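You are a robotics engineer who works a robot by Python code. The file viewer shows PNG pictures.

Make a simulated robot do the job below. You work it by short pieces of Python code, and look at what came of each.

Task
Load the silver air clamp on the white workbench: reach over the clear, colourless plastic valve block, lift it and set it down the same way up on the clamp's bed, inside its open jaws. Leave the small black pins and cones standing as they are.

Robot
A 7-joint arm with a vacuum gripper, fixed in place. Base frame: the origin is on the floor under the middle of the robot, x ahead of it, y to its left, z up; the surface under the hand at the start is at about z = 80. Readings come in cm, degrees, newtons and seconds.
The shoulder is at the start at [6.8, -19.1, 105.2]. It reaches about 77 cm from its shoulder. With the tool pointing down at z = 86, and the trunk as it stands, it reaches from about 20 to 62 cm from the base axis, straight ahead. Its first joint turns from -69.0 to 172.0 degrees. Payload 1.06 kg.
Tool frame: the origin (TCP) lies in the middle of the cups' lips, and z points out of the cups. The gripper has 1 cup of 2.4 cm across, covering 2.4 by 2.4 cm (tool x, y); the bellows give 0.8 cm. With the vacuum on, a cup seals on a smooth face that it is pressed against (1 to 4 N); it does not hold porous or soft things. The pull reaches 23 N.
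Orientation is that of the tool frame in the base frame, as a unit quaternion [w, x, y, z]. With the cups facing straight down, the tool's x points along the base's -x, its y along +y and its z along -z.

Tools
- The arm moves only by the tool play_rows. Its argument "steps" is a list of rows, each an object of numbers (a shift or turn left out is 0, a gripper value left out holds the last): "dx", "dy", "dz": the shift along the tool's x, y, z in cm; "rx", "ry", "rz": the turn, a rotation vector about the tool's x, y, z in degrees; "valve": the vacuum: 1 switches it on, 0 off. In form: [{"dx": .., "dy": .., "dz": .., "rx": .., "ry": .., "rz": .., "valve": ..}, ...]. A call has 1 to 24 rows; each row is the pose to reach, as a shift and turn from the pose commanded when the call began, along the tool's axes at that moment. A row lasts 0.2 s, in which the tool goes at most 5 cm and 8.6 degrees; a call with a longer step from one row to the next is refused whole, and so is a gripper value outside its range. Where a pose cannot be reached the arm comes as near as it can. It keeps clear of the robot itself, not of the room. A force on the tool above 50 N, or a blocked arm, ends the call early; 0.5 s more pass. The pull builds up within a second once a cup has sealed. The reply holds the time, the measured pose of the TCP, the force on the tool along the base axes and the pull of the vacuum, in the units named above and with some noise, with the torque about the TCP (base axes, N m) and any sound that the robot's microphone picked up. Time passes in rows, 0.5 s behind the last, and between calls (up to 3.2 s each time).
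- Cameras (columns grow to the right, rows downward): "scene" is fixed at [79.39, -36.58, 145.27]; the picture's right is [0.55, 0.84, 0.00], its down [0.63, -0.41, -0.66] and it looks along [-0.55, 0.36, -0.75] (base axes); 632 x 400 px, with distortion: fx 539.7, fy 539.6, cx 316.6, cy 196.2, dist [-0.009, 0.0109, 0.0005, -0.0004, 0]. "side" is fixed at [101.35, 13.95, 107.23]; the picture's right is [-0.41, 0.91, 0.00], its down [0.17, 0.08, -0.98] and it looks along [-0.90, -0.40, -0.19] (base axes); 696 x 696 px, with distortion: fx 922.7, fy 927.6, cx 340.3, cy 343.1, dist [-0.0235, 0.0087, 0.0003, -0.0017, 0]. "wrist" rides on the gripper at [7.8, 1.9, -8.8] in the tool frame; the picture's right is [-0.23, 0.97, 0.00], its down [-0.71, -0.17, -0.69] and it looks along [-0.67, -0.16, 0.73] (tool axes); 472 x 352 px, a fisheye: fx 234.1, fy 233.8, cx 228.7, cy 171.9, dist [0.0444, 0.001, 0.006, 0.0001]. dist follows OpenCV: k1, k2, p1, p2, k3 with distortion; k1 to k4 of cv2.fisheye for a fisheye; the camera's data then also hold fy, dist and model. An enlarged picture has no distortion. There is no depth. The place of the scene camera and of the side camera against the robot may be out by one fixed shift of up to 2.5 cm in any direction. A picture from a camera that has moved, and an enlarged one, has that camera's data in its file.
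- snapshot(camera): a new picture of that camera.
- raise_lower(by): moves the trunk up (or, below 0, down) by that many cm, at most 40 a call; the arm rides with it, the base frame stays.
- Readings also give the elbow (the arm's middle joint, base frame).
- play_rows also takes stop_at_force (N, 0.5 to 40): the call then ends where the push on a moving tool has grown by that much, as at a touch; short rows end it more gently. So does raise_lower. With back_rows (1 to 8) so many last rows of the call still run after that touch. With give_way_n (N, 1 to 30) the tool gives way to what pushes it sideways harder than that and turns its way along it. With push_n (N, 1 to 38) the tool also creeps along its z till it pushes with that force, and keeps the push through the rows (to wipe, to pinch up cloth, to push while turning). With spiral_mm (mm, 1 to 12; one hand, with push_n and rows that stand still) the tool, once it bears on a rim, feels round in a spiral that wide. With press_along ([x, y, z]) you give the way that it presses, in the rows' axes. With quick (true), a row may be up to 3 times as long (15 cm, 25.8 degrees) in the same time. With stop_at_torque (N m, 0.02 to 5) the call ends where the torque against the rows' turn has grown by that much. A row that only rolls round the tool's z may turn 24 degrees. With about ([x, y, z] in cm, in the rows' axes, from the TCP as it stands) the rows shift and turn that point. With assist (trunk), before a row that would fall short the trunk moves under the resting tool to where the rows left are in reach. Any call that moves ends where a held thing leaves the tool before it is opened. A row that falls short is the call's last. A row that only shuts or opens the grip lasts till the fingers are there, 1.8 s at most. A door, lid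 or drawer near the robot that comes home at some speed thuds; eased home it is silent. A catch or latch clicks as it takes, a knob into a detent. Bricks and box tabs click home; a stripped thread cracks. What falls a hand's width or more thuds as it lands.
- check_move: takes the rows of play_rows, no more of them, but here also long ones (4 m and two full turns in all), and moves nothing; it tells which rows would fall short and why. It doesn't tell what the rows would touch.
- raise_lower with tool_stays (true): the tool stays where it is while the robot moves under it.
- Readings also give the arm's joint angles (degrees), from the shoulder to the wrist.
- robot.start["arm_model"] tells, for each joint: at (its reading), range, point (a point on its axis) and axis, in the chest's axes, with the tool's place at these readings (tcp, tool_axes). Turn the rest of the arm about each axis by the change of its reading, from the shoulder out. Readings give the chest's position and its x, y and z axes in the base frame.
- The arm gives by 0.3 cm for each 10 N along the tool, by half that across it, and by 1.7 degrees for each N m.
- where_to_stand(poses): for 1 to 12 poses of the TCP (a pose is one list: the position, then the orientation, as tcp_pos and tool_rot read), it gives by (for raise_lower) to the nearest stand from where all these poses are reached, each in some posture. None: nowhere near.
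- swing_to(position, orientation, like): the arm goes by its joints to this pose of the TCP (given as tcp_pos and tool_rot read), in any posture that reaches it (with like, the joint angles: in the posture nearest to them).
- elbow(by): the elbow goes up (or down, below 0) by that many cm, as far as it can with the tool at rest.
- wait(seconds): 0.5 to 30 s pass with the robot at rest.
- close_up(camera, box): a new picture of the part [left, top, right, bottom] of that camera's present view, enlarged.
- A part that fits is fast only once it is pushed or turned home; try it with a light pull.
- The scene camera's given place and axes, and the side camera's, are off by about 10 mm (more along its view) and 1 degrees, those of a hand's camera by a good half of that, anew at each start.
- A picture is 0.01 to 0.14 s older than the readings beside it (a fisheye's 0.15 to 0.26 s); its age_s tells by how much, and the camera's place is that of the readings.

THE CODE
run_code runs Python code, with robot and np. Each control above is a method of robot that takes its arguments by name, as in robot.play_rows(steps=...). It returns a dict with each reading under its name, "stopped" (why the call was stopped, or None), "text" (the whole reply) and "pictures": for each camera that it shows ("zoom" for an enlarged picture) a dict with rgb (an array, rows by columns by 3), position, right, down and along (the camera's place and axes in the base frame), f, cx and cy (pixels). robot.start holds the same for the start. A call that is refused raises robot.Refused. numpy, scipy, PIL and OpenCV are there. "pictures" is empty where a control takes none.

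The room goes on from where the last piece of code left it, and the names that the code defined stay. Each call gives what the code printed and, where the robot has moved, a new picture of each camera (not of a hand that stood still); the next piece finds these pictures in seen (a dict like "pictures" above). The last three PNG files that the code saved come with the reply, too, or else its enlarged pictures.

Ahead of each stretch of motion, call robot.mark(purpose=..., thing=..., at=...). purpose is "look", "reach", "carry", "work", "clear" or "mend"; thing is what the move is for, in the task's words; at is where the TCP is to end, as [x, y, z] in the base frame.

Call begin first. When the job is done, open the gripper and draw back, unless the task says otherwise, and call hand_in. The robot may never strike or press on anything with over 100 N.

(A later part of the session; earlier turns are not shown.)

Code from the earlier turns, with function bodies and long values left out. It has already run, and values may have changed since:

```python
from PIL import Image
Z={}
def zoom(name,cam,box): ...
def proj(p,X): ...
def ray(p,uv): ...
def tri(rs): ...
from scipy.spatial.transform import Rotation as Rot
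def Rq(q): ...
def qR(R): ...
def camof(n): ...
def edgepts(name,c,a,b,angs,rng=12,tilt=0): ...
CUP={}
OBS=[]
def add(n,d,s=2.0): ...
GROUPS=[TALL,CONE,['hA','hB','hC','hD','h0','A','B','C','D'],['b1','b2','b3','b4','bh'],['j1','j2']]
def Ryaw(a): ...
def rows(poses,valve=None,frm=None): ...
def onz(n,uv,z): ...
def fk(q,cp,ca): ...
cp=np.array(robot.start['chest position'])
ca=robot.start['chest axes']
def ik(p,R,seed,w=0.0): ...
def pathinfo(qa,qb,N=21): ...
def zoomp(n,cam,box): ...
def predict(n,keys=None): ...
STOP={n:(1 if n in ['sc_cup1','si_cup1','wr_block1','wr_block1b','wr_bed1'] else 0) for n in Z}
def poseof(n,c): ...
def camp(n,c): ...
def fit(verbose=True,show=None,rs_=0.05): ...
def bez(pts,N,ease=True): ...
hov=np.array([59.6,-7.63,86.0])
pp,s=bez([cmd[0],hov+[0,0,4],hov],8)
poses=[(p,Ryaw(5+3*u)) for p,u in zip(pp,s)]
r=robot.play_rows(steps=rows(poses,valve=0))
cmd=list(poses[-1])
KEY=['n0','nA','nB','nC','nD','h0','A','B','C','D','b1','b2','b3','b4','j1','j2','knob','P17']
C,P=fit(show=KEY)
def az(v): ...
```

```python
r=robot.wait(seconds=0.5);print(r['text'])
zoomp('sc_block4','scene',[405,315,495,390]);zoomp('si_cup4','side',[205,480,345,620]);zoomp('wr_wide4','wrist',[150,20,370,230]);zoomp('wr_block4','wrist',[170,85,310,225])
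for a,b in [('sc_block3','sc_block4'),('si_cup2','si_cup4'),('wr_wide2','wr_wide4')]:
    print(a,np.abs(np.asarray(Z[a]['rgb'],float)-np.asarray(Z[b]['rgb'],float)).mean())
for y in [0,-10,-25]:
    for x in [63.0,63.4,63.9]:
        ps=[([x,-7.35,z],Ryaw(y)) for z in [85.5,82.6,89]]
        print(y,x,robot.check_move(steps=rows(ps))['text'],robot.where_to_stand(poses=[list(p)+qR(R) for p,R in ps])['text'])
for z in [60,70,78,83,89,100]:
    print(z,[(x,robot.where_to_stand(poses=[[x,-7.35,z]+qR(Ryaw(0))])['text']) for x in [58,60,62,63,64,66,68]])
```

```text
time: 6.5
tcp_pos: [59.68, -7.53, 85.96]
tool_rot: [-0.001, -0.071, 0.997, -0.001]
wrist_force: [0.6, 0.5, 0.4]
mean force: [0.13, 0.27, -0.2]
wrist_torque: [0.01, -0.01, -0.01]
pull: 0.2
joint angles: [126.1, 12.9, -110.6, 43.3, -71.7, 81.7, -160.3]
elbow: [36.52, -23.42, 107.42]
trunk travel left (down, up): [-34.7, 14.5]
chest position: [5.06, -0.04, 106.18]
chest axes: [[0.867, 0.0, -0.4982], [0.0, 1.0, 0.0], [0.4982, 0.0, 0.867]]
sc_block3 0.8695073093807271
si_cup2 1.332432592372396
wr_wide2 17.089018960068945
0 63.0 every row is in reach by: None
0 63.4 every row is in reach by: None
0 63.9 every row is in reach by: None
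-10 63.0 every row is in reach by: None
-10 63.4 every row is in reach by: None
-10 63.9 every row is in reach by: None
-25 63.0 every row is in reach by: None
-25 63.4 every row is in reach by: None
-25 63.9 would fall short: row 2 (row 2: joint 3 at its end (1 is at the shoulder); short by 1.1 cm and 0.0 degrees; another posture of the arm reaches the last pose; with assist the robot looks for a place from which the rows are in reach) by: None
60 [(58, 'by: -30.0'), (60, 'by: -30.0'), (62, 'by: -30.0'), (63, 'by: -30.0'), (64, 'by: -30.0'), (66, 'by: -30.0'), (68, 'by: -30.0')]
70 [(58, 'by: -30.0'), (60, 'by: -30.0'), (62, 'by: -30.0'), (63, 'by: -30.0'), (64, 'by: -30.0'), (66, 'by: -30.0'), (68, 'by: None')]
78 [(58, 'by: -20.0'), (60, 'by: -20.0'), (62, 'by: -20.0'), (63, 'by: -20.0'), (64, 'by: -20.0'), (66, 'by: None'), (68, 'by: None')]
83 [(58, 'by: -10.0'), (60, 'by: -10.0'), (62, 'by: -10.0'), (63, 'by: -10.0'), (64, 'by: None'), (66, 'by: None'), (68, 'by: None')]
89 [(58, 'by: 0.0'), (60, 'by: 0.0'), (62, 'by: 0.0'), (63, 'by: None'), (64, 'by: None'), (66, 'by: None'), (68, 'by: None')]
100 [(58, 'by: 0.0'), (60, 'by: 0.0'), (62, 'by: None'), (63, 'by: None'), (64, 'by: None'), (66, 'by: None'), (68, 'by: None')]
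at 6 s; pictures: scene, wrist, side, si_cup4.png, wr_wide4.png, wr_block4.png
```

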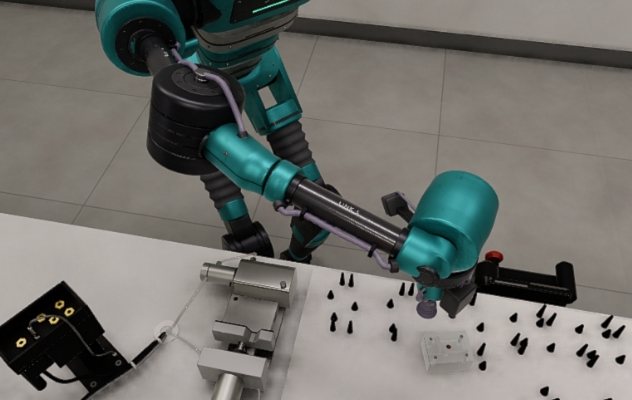

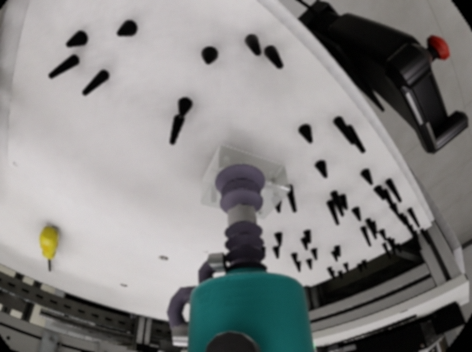

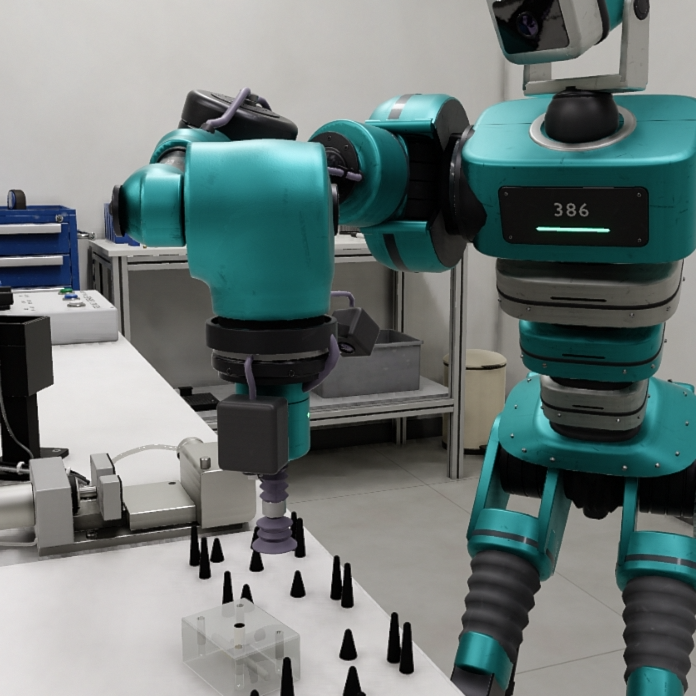

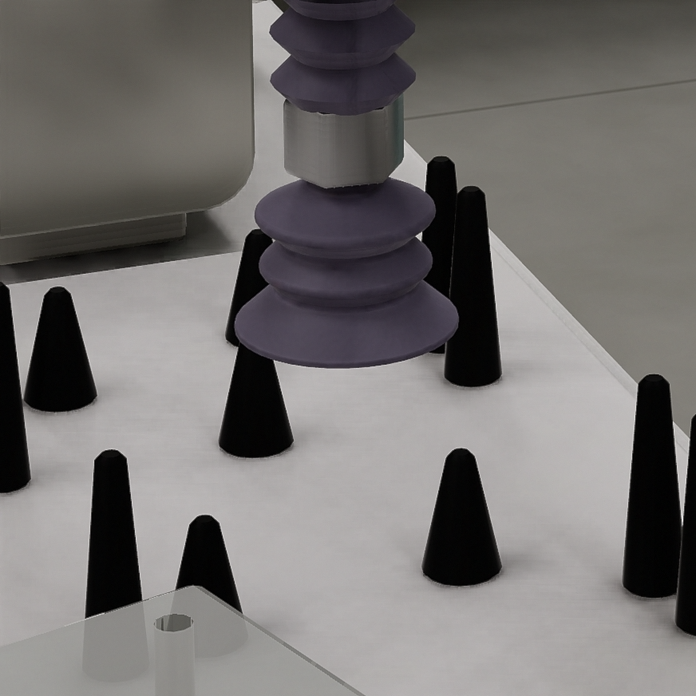

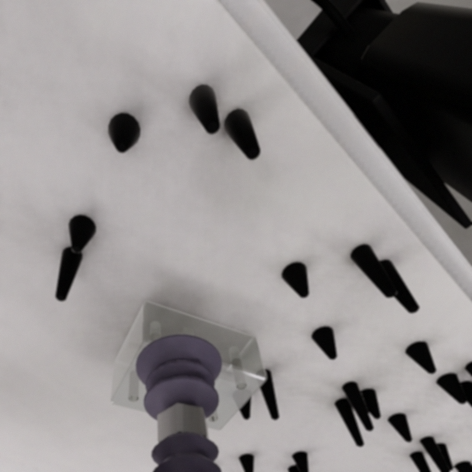

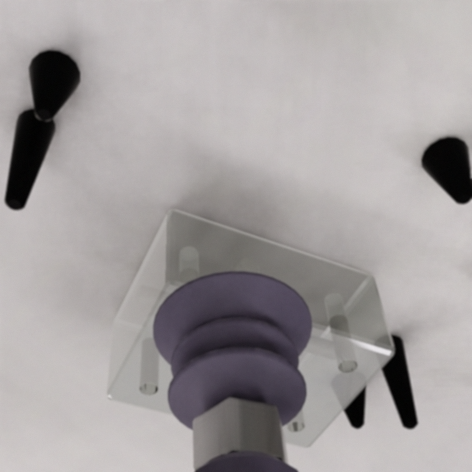

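```python
OBS[:]=[o for o in OBS if o[0] not in('wr_block2','wr_wide2')]
for n in ['sc_block4','si_cup4','wr_wide4','wr_block4']:STOP[n]=2
for n in ['wr_block1','wr_block1b','wr_bed1']:STOP[n]=3
PSIG={0:(0.3,0.4),1:(0.12,0.25),2:(0.03,0.25),3:(0.2,0.4)}
add('wr_block4',dict(nB=(347.5,366),nD=(149,388),nC=(296,426),P12=(15,203),P17=(410,424),P15=(464,198)),2)
add('wr_wide4',dict(P10=(122,147),P11=(76,248),P8=(213,128),P9=(254,153),P15=(304,293),P16=(333,356),P13=(390,293),P14=(413,309)),1.5)
C,P=fit(show=KEY)
print('block',az(P['nB']-P['nA']+P['nC']-P['nD']),az(P['nA']-P['nD']+P['nB']-P['nC'])-90,'bed',az(P['b2']-P['b1']),az(P['b3']-P['b4']),az(P['j2']-P['j1']))
qn=np.array(r['joint angles'])
print('fk',fk(qn,cp,ca)[0],r['tcp_pos'])
for x in [63.0,63.4,63.7,64.0]:
    for z in [85.5,82.7,89]:
        q,e=ik(np.array([x,-7.4,z]),Ryaw(-3),qn,w=0.002);print(x,z,q.round(0),round(e,2))
```

```text
cost 27.752640142577878 449
[[-0.12 -0.23 -0.1  -0.55 -0.51  0.46]
 [ 0.06  0.46 -0.75  0.54  0.26  0.09]
 [-0.4  -0.83  0.36 -0.36  0.42  0.64]] [ 0.42  0.85 -0.98  0.05]
[[ 0.03 -0.07  0.02  0.21 -0.01 -0.02]
 [ 0.07  0.   -0.04  0.02  0.02  0.  ]
 [-0.    0.    0.01  0.06 -0.19  0.02]
 [-0.08 -0.21 -0.11  0.12 -0.07 -0.09]]
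n0 [64.01 -7.35 83.3 ] [0.05 0.04 0.04]
nA [62.04 -8.43 83.3 ] [0.05 0.04 0.04]
nB [63.87 -5.1  83.29] [0.05 0.04 0.04]
nC [65.97 -6.26 83.3 ] [0.05 0.05 0.04]
nD [64.15 -9.58 83.3 ] [0.05 0.04 0.04]
h0 [59.63 -7.71 83.3 ] [0.04 0.04 0.04]
A [56.68 -9.15 83.28] [0.07 0.06 0.05]
B [59.14 -4.43 83.28] [0.06 0.05 0.05]
C [62.59 -6.29 83.3 ] [0.06 0.05 0.05]
D [ 60.08 -10.99  83.27] [0.06 0.05 0.05]
b1 [ 42.2  -25.49  81.96] [0.14 0.13 0.06]
b2 [ 46.68 -21.    81.96] [0.11 0.1  0.06]
b3 [ 50.25 -24.38  81.98] [0.12 0.12 0.06]
b4 [ 45.63 -28.88  81.98] [0.14 0.15 0.07]
j1 [ 46.08 -29.36  84.84] [0.13 0.13 0.06]
j2 [ 51.28 -24.13  84.84] [0.1  0.1  0.06]
knob [ 46.7  -20.07  85.76] [0.1  0.09 0.06]
P17 [66.1  -3.53 83.39] [0.06 0.05 0.04]
block 61.24519330735028 61.2145188447395 bed 45.06187315565726 44.308589805548934 45.148818422688606
fk [59.62452044 -7.50796664 85.89096762] [59.68, -7.53, 85.96]
63.0 85.5 [ 122.    3. -111.   20.  -69.   85. -161.] 0.0
63.0 82.7 [ 119.    2. -111.   18.  -70.   83. -162.] 0.0
63.0 89 [ 125.    3. -111.   20.  -69.   88. -162.] 0.0
63.4 85.5 [ 121.    1. -111.   15.  -69.   86. -164.] 0.0
63.4 82.7 [ 118.   -0. -112.   13.  -69.   84. -165.] 0.0
63.4 89 [ 124.    1. -111.   14.  -69.   89. -164.] 0.0
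63.7 85.5 [ 120.   -2. -111.    9.  -69.   87. -167.] 0.01
63.7 82.7 [ 117.   -3. -112.    5.  -69.   85. -169.] 0.01
63.7 89 [ 124.   -2. -111.    9.  -68.   90. -167.] 0.01
64.0 85.5 [ 119.   -5. -118.    2.  -62.   88. -170.] 0.09
64.0 82.7 [ 118.   -4. -147.    5.  -33.   84. -170.] 0.16
64.0 89 [ 122.   -5. -120.    2.  -59.   91. -170.] 0.11
at 6 s; pictures: none, as the robot has not moved
```

```python
YG=-5
g=np.array([63.45,-7.5,85.0])
pp,s=bez([cmd[0],g+[0,0,1.0],g],6)
poses=[(p,Ryaw(8+(YG-8)*u)) for p,u in zip(pp,s)]
down=[(np.array([g[0],g[1],z]),Ryaw(YG)) for z in np.arange(84.7,82.25,-0.2)]
ck=robot.check_move(steps=rows(poses+down))['text'];print(ck)
if 'every row' in ck:
    robot.mark(purpose='reach',thing='clear plastic valve block',at=[63.45,-7.5,83.3])
    r=robot.play_rows(steps=rows(poses,valve=0));cmd=list(poses[-1]);print(r['text'])
    if np.linalg.norm(np.array(r['tcp_pos'])-g)<0.3:
        r=robot.play_rows(steps=rows(down,valve=1),stop_at_force=2.5);print(r['text'])
zoomp('sc_g','scene',[405,305,495,385]);zoomp('si_g','side',[165,550,315,696])
```

```text
every row is in reach
time: 8.0
tcp_pos: [63.42, -7.42, 84.94]
tool_rot: [-0.003, 0.044, 0.999, 0.001]
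wrist_force: [-0.7, 0.8, 0.5]
wrist_torque: [0.0, -0.02, 0.03]
pull: 0.1
joint angles: [120.2, -0.1, -111.2, 12.6, -69.0, 86.0, -163.1]
elbow: [36.61, -16.36, 104.25]
joints allow a turn about the tool's z of: [330.0, -10.0]
trunk travel left (down, up): [-34.7, 14.5]
chest position: [5.06, -0.04, 106.18]
chest axes: [[0.867, 0.0, -0.4983], [0.0, 1.0, 0.0], [0.4983, 0.0, 0.867]]
time: 10.5
tcp_pos: [63.4, -7.59, 83.27]
tool_rot: [-0.001, 0.044, 0.999, -0.001]
wrist_force: [-0.7, 0.5, -0.1]
wrist_torque: [0.01, 0.03, 0.01]
pull: 23.3
joint angles: [118.6, 0.1, -111.3, 13.1, -69.5, 84.1, -162.9]
elbow: [37.25, -16.28, 103.84]
joints allow a turn about the tool's z of: [330.0, -10.0]
trunk travel left (down, up): [-34.7, 14.5]
chest position: [5.06, -0.04, 106.18]
chest axes: [[0.867, 0.0, -0.4982], [0.0, 1.0, 0.0], [0.4982, 0.0, 0.867]]
stopped in row 10: the force on the tool changed by as much as was asked; the commanded pose now lies on the row's line, as far along as the tool got
at 10 s; pictures: scene, wrist, side, sc_g.png, si_g.png
```

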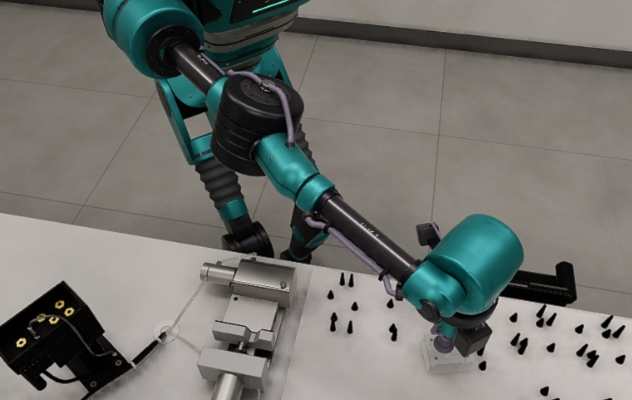

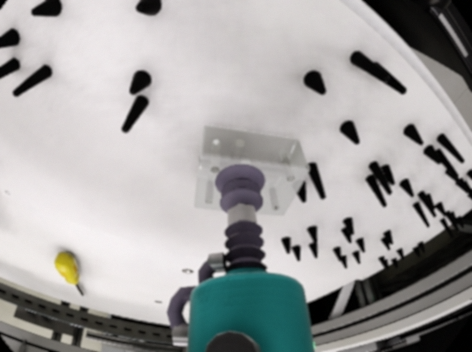

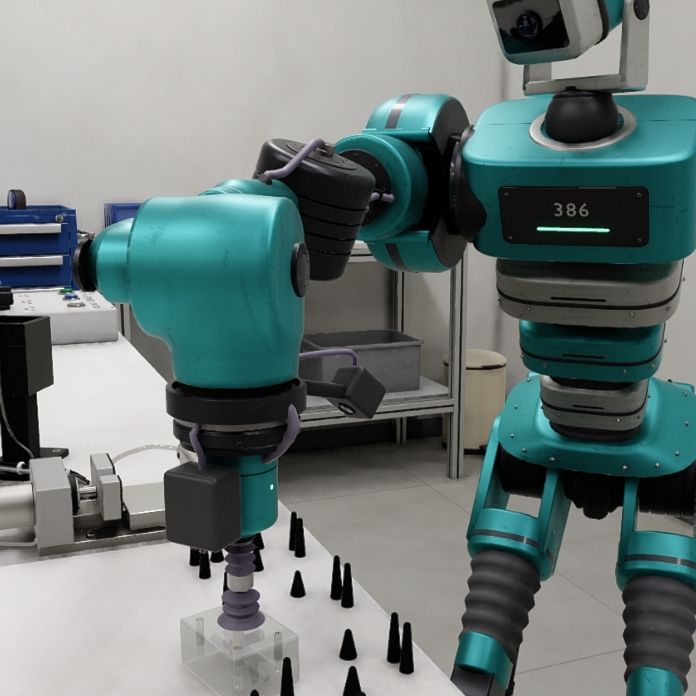

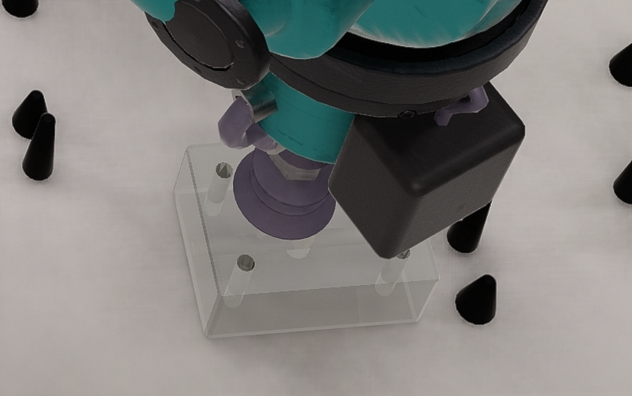

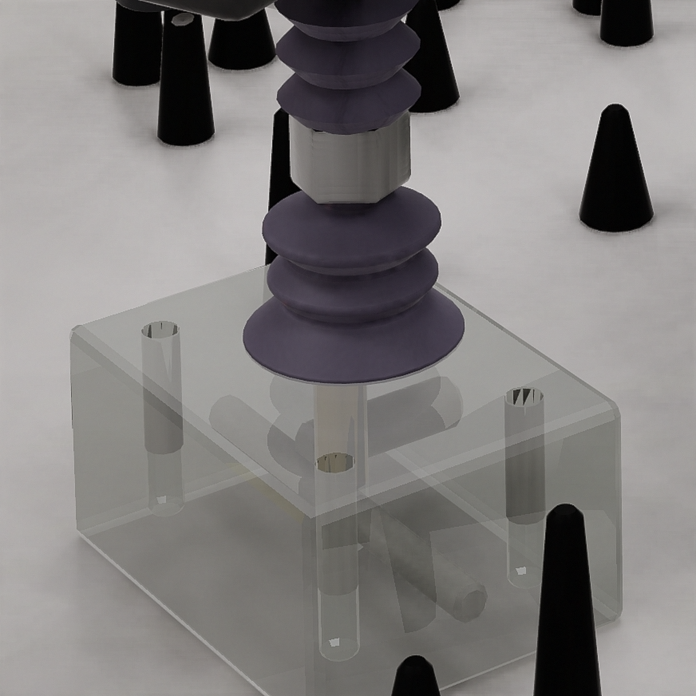

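```python
H={}
for k,a,b in [('nD',(246,263),(161,329)),('nB',None,(524.5,397)),('nC',None,(335,462)),('nA',(224,170),None)]:
    if a and b:H[k]=tri([ray(camp('sc_g',C),a),ray(camp('si_g',C),b)])[0]
    else:H[k]=onz('sc_g' if a else 'si_g',a or b,H['nD'][2])
    print(k,H[k].round(2),(H[k]-P[k]).round(2))
cen=np.mean(list(H.values()),0);yb=az(H['nB']-H['nA']+H['nC']-H['nD'])
off=cen-np.array(r['tcp_pos']);print('off',off,yb)
ya=45.1;u=np.array([np.cos(np.radians(ya)),np.sin(np.radians(ya)),0]);nn=np.array([u[1],-u[0],0])
bmid=(P['b1']+P['b2'])/2;goal=bmid+2.68*nn
dY=ya-yb;YP=YG+dY
tp=goal-Rot.from_euler('z',dY,degrees=True).apply(off*[1,1,0]);print(goal,tp,YP)
cmd=[np.array([g[0],g[1],r['tcp_pos'][2]]),Ryaw(YG)]
s0=cmd[0];e0=np.array([tp[0],tp[1],88.4])
lift=[(s0+[0,0,d],Ryaw(YG)) for d in [0.4,1.3,2.6]]
pp,s=bez([s0+[0,0,2.6],s0+[0,0,8.5],(s0+e0)/2*[1,1,0]+[0,0,91.5],e0+[0,0,4.2],e0],40,ease=False)
fr=np.array([.06,.14,.24,.36,.49,.62,.74,.84,.915,.965,.99,1.0])
arc=[(np.array([np.interp(f,s,pp[:,j]) for j in range(3)]),Ryaw(YG+dY*np.clip((f-.06)/.85,0,1))) for f in fr]
poses=lift+arc+[arc[-1]]
for p,_ in poses:print(p.round(1))
ck=robot.check_move(steps=rows(poses+[(np.array([tp[0],tp[1],84]),Ryaw(YP))]))['text'];print(ck)
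if 'every row' in ck and abs(yb-61.2)<4:
    robot.mark(purpose='carry',thing='clear plastic valve block',at=[round(tp[0],2),round(tp[1],2),84.5])
    r=robot.play_rows(steps=rows(poses,valve=1));cmd=list(poses[-1]);print(r['text'])
    zoomp('sc_h','scene',[195,255,315,365]);zoomp('si_h','side',[85,395,235,545]);zoomp('wr_h','wrist',[150,70,330,250])
```

```text
nD [64.26 -9.58 83.3 ] [0.11 0.01 0.  ]
nB [64.03 -5.08 83.3 ] [0.16 0.02 0.01]
nC [66.09 -6.27 83.3 ] [ 0.12 -0.    0.  ]
nA [62.15 -8.42 83.3 ] [0.11 0.01 0.  ]
off [0.73444186 0.2541817  0.02944009] 60.89121544619874
[ 46.33867702 -25.13709109  81.96341856] [ 45.56278204 -25.18181425  81.96341856] -20.79121544619874
[63.4 -7.5 83.7]
[63.4 -7.5 84.6]
[63.4 -7.5 85.9]
[63.1 -7.8 87.5]
[62. -9. 89.]
[ 60.1 -10.8  90.1]
[ 57.7 -13.2  90.8]
[ 55.1 -15.8  91.2]
[ 52.4 -18.4  91.4]
[ 50.  -20.8  91.3]
[ 48.  -22.8  90.9]
[ 46.6 -24.2  90.2]
[ 45.8 -25.   89.3]
[ 45.6 -25.1  88.7]
[ 45.6 -25.2  88.4]
[ 45.6 -25.2  88.4]
every row is in reach
time: 13.8
tcp_pos: [45.42, -25.12, 88.34]
tool_rot: [-0.003, 0.18, 0.984, 0.002]
wrist_force: [-0.2, 0.9, -1.5]
wrist_torque: [0.01, 0.01, -0.01]
pull: 22.2
joint angles: [139.4, 58.0, -113.9, 94.9, -80.1, 82.0, -125.2]
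elbow: [24.38, -43.24, 109.79]
joints allow a turn about the tool's z of: [300.0, -40.0]
trunk travel left (down, up): [-34.7, 14.5]
chest position: [5.02, -0.04, 106.14]
chest axes: [[0.8661, 0.0, -0.4998], [0.0, 1.0, 0.0001], [0.4998, -0.0001, 0.8661]]
at 14 s; pictures: scene, wrist, side, sc_h.png, si_h.png, wr_h.png
```

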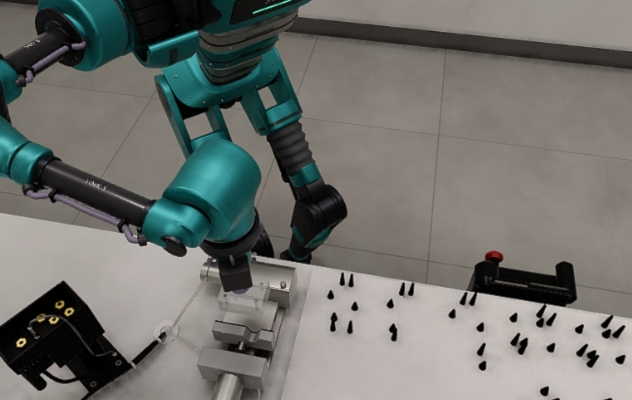

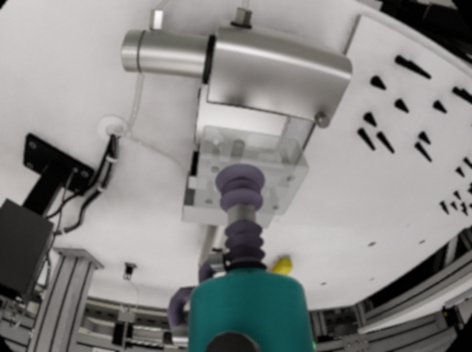

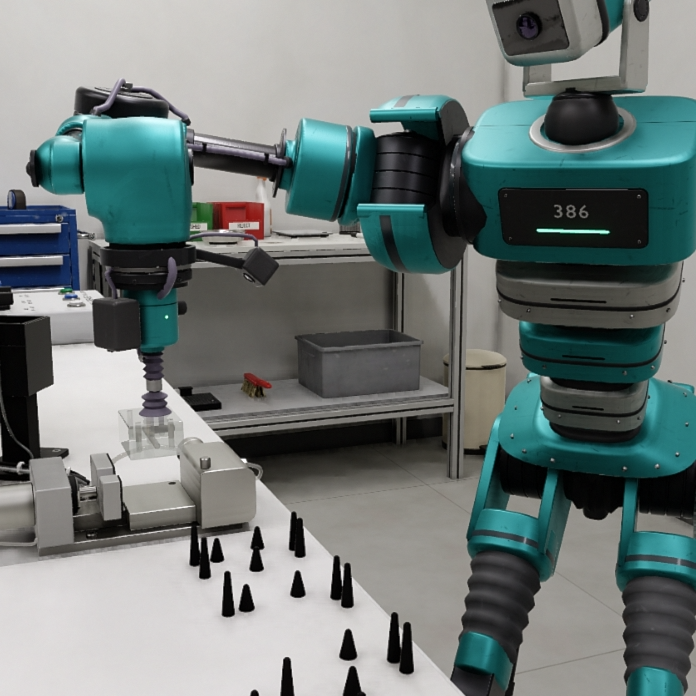

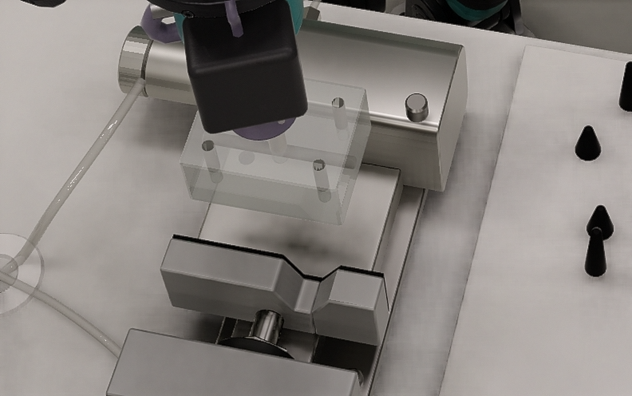

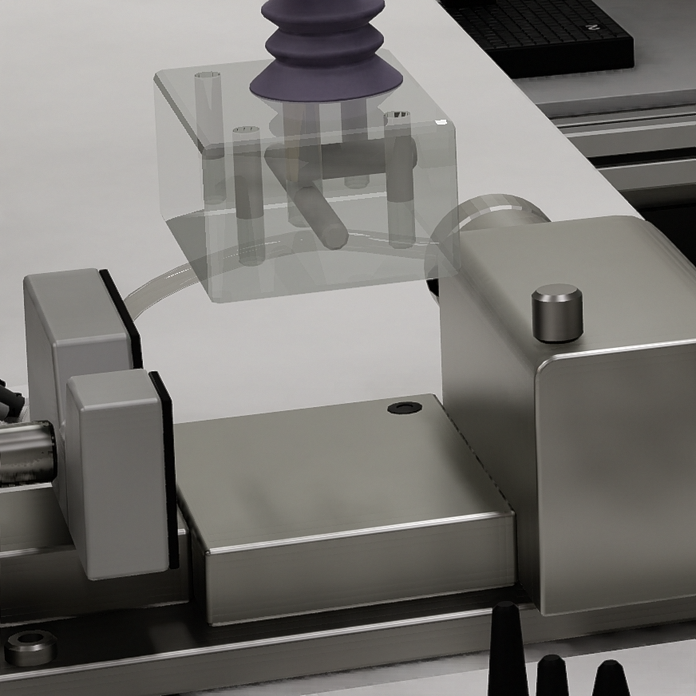

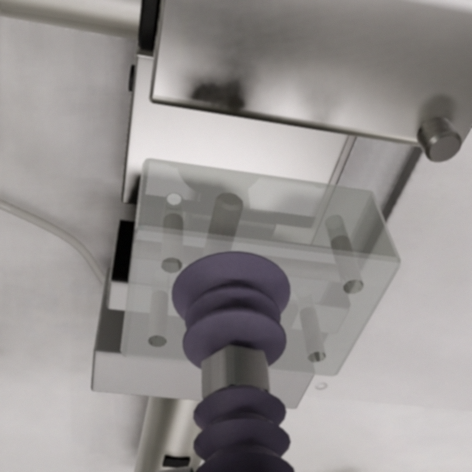

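```python
H={}
for k,a,b in [('nD',(208.5,146),(207,75)),('nB',(338,103),(398,115)),('nC',(319.5,165),(246,130))]:
    H[k],e=tri([ray(camp('sc_h',C),a),ray(camp('si_h',C),b)]);print(k,H[k].round(2),e)
cen=(H['nB']+H['nD'])/2
print('centre',cen.round(2),'goal',goal.round(2),'yaw',az(H['nC']-H['nD']),az(H['nB']-H['nC'])-90)
print('from fixed face',(cen-bmid)@nn,'along',(cen-bmid)@u,'gap',(P['j1']-bmid)@nn,(P['j2']-bmid)@nn,'bed',(P['b3']-bmid)@nn)
W={k:onz('wr_h',v,r['tcp_pos'][2]) for k,v in dict(nA=(171.5,265),nB=(353,286.5),nC=(317.5,357),nD=(157,341)).items()}
print('wrist',np.mean(list(W.values()),0).round(2),az(W['nB']-W['nA']+W['nC']-W['nD']),'knob',onz('wr_h',(445,147),P['knob'][2]).round(2),P['knob'].round(2))
print('housing edge',az(onz('wr_h',(415,141),85)-onz('wr_h',(152,101),85)))
# clamp unchanged?
print(proj(camp('sc_h',C),P['j1']),proj(camp('sc_h',C),P['knob']),proj(camp('si_h',C),P['j2']),proj(camp('si_h',C),P['knob']))
```

```text
nD [ 45.77 -27.33  88.33] [0.0, 0.0]
nB [ 46.71 -22.95  88.33] [0.01, 0.01]
nC [ 48.44 -24.62  88.34] [0.0, 0.0]
centre [ 46.24 -25.14  88.33] goal [ 46.34 -25.14  81.96] yaw 45.419723613364674 45.924121514347576
from fixed face 2.6128097317438974 along -0.0728242329054321 gap 5.474704314638188 5.468421736881773 bed 4.911961836568633
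wrist [ 46.47 -25.18  88.34] 45.44630088711128 knob [ 46.78 -20.08  85.76] [ 46.7  -20.07  85.76]
housing edge 45.69009082982972
[173.73425083 234.41644041] [415.85500545 102.04427955] [171.50549347 398.63389922] [556.99813659 290.58407724]
at 14 s; pictures: none, as the robot has not moved
```

```python
xy=cmd[0][:2]+0.06*nn[:2]
zs=[88.0,87.5,87.0,86.5,86.0,85.5,85.1,84.85,84.65,84.5,84.35,84.2,84.05,83.9,83.75,83.6]
poses=[(np.r_[xy,z],Ryaw(YP-0.3)) for z in zs]
robot.mark(purpose='carry',thing='clear plastic valve block',at=[round(xy[0],2),round(xy[1],2),84.5])
r=robot.play_rows(steps=rows(poses,valve=1),stop_at_force=3);print(r['text'])
cmd=[np.r_[xy,r['tcp_pos'][2]],Ryaw(YP-0.3)]
zoomp('sc_p','scene',[195,255,315,365]);zoomp('si_p','side',[85,410,235,560])
```

```text
time: 16.6
tcp_pos: [45.49, -25.34, 84.6]
tool_rot: [0.001, 0.183, 0.983, 0.001]
wrist_force: [0.2, -0.2, -0.5]
wrist_torque: [-0.02, 0.01, 0.01]
pull: 22.7
joint angles: [134.8, 57.6, -114.6, 94.5, -83.0, 77.4, -124.4]
elbow: [25.3, -43.13, 108.91]
joints allow a turn about the tool's z of: [300.0, -40.0]
trunk travel left (down, up): [-34.6, 14.7]
chest position: [5.02, -0.03, 106.14]
chest axes: [[0.8661, 0.0, -0.4999], [0.0, 1.0, 0.0], [0.4999, 0.0, 0.8661]]
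stopped in row 11: the force on the tool changed by as much as was asked; the commanded pose now lies on the row's line, as far along as the tool got
at 17 s; pictures: scene, wrist, side, sc_p.png, si_p.png
```

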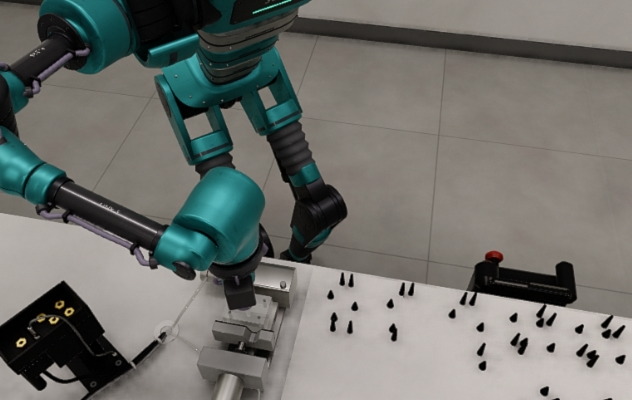

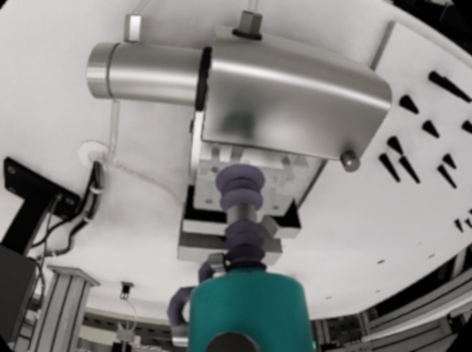

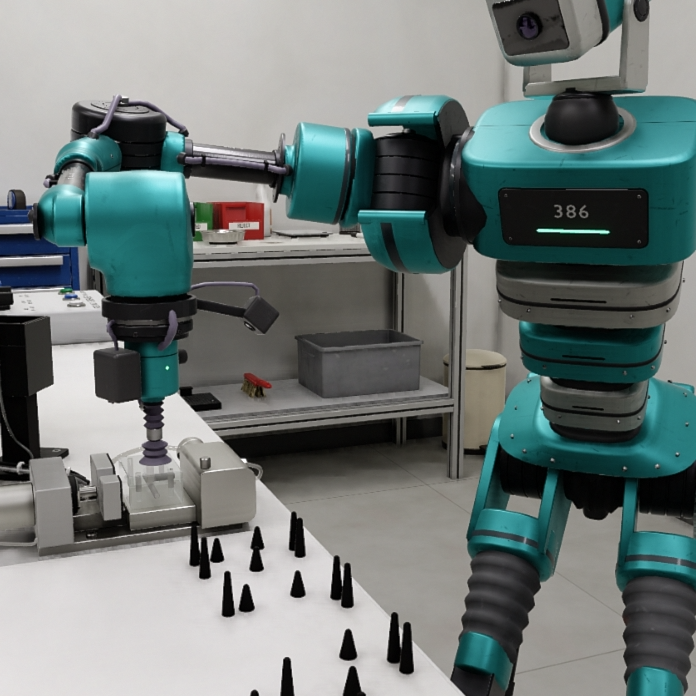

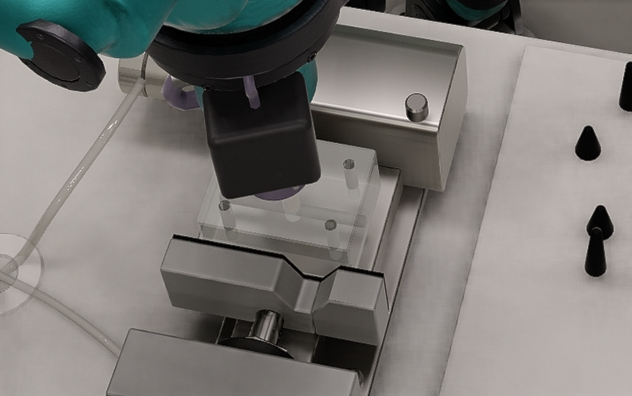

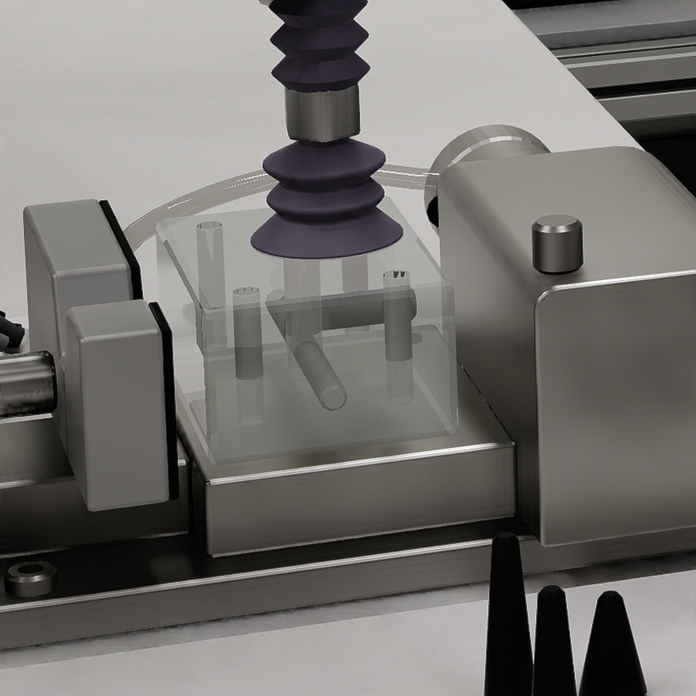

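```python
robot.mark(purpose='clear',thing='clear plastic valve block',at=[round(xy[0],2),round(xy[1],2),97.6])
r=robot.play_rows(steps=[dict(valve=0)]);print(r['pull'],r['tcp_pos'])
if r['pull']<1.5:
    poses=[(cmd[0]+[0,0,d],cmd[1]) for d in [0.4,1.5,3.5,6.3,9.1,11.3,12.6,13]]
    r=robot.play_rows(steps=rows(poses,valve=0));cmd=list(poses[-1]);print(r['text'])
zoomp('sc_f','scene',[195,255,315,365]);zoomp('si_f','side',[85,410,235,560])
a=np.asarray(robot.start['pictures']['scene']['rgb']);b=np.asarray(robot.snapshot(camera='scene')['pictures']['scene']['rgb'])
Image.fromarray(np.vstack([a[235:],b[235:]]).astype('uint8')).resize((1264,660),Image.LANCZOS).save('cmp.png')
```

```text
0.1 [45.49, -25.34, 84.6]
time: 19.0
tcp_pos: [45.57, -25.22, 97.6]
tool_rot: [0.001, 0.183, 0.983, 0.001]
wrist_force: [-0.7, 0.2, 1.2]
wrist_torque: [-0.01, -0.01, -0.02]
pull: 0.1
joint angles: [147.6, 56.7, -108.5, 91.1, -75.1, 94.5, -126.4]
elbow: [23.84, -42.78, 112.91]
joints allow a turn about the tool's z of: [300.0, -40.0]
trunk travel left (down, up): [-34.6, 14.7]
chest position: [5.02, -0.03, 106.15]
chest axes: [[0.8661, 0.0, -0.4998], [0.0, 1.0, 0.0], [0.4998, 0.0, 0.8661]]
at 19 s; pictures: scene, wrist, side, sc_f.png, si_f.png, cmp.png
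```

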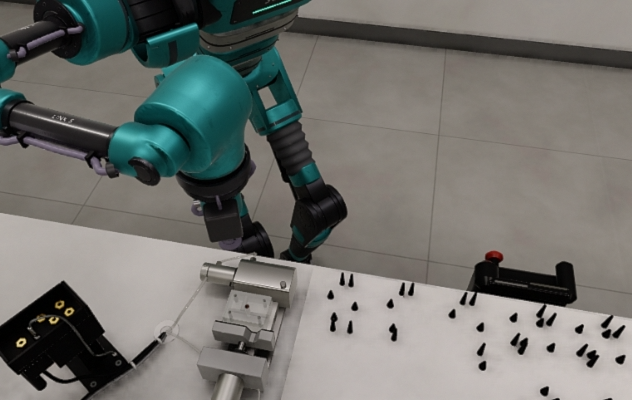

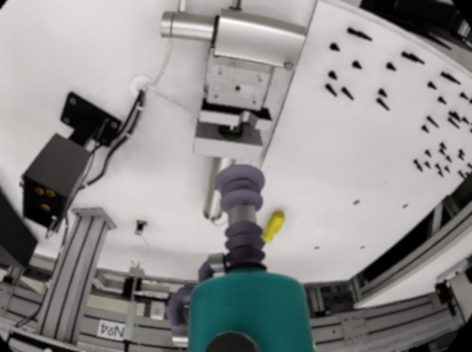

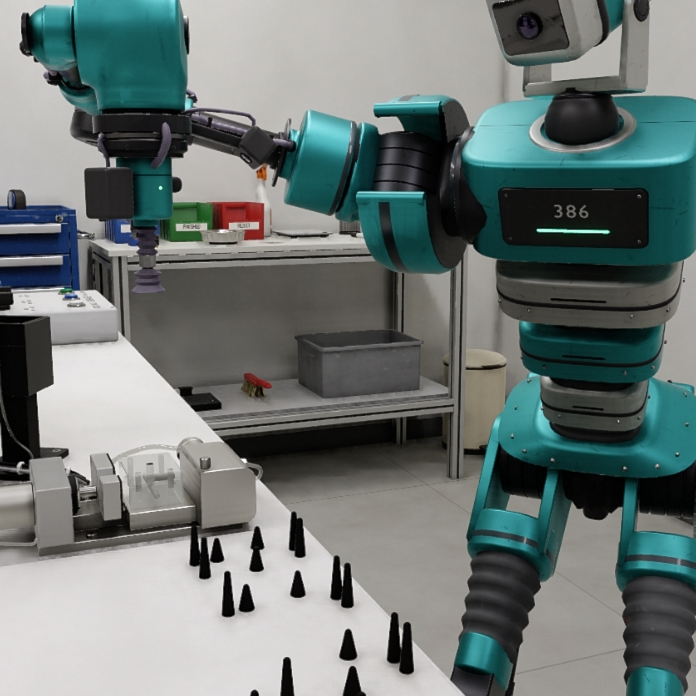

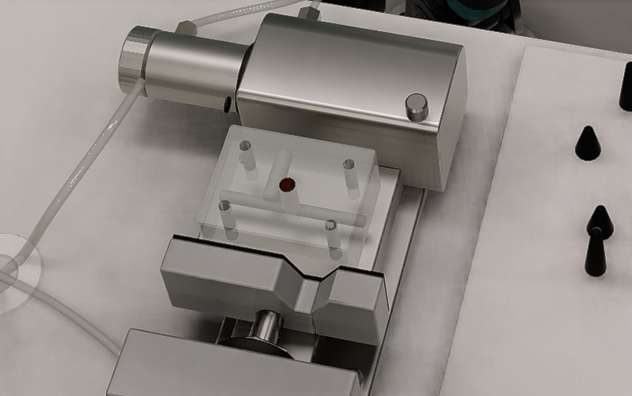

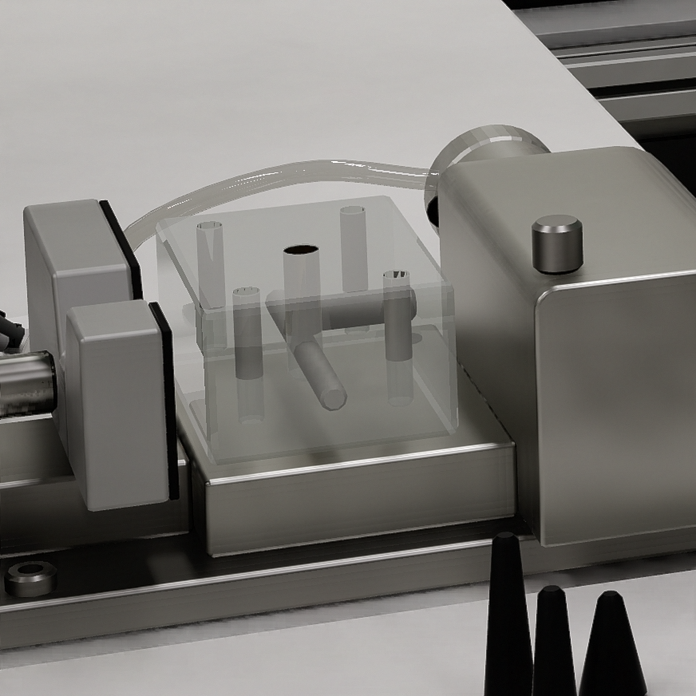

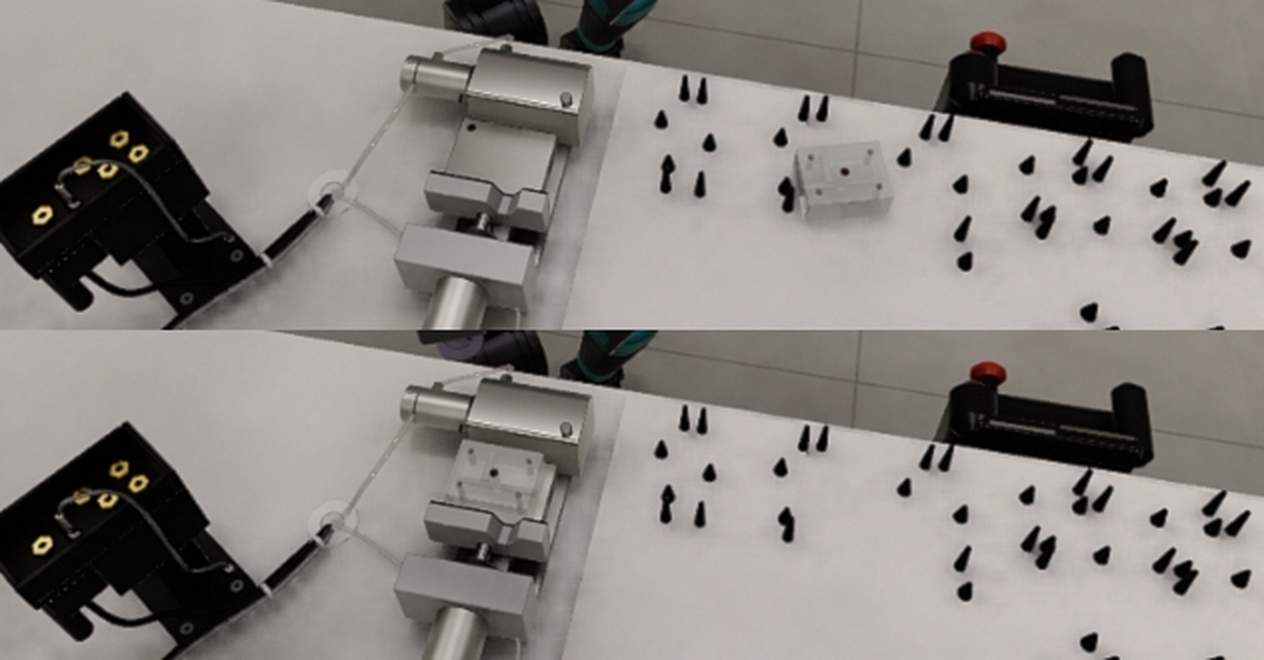

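Request:
hand_in()

```text
Handed in.
```

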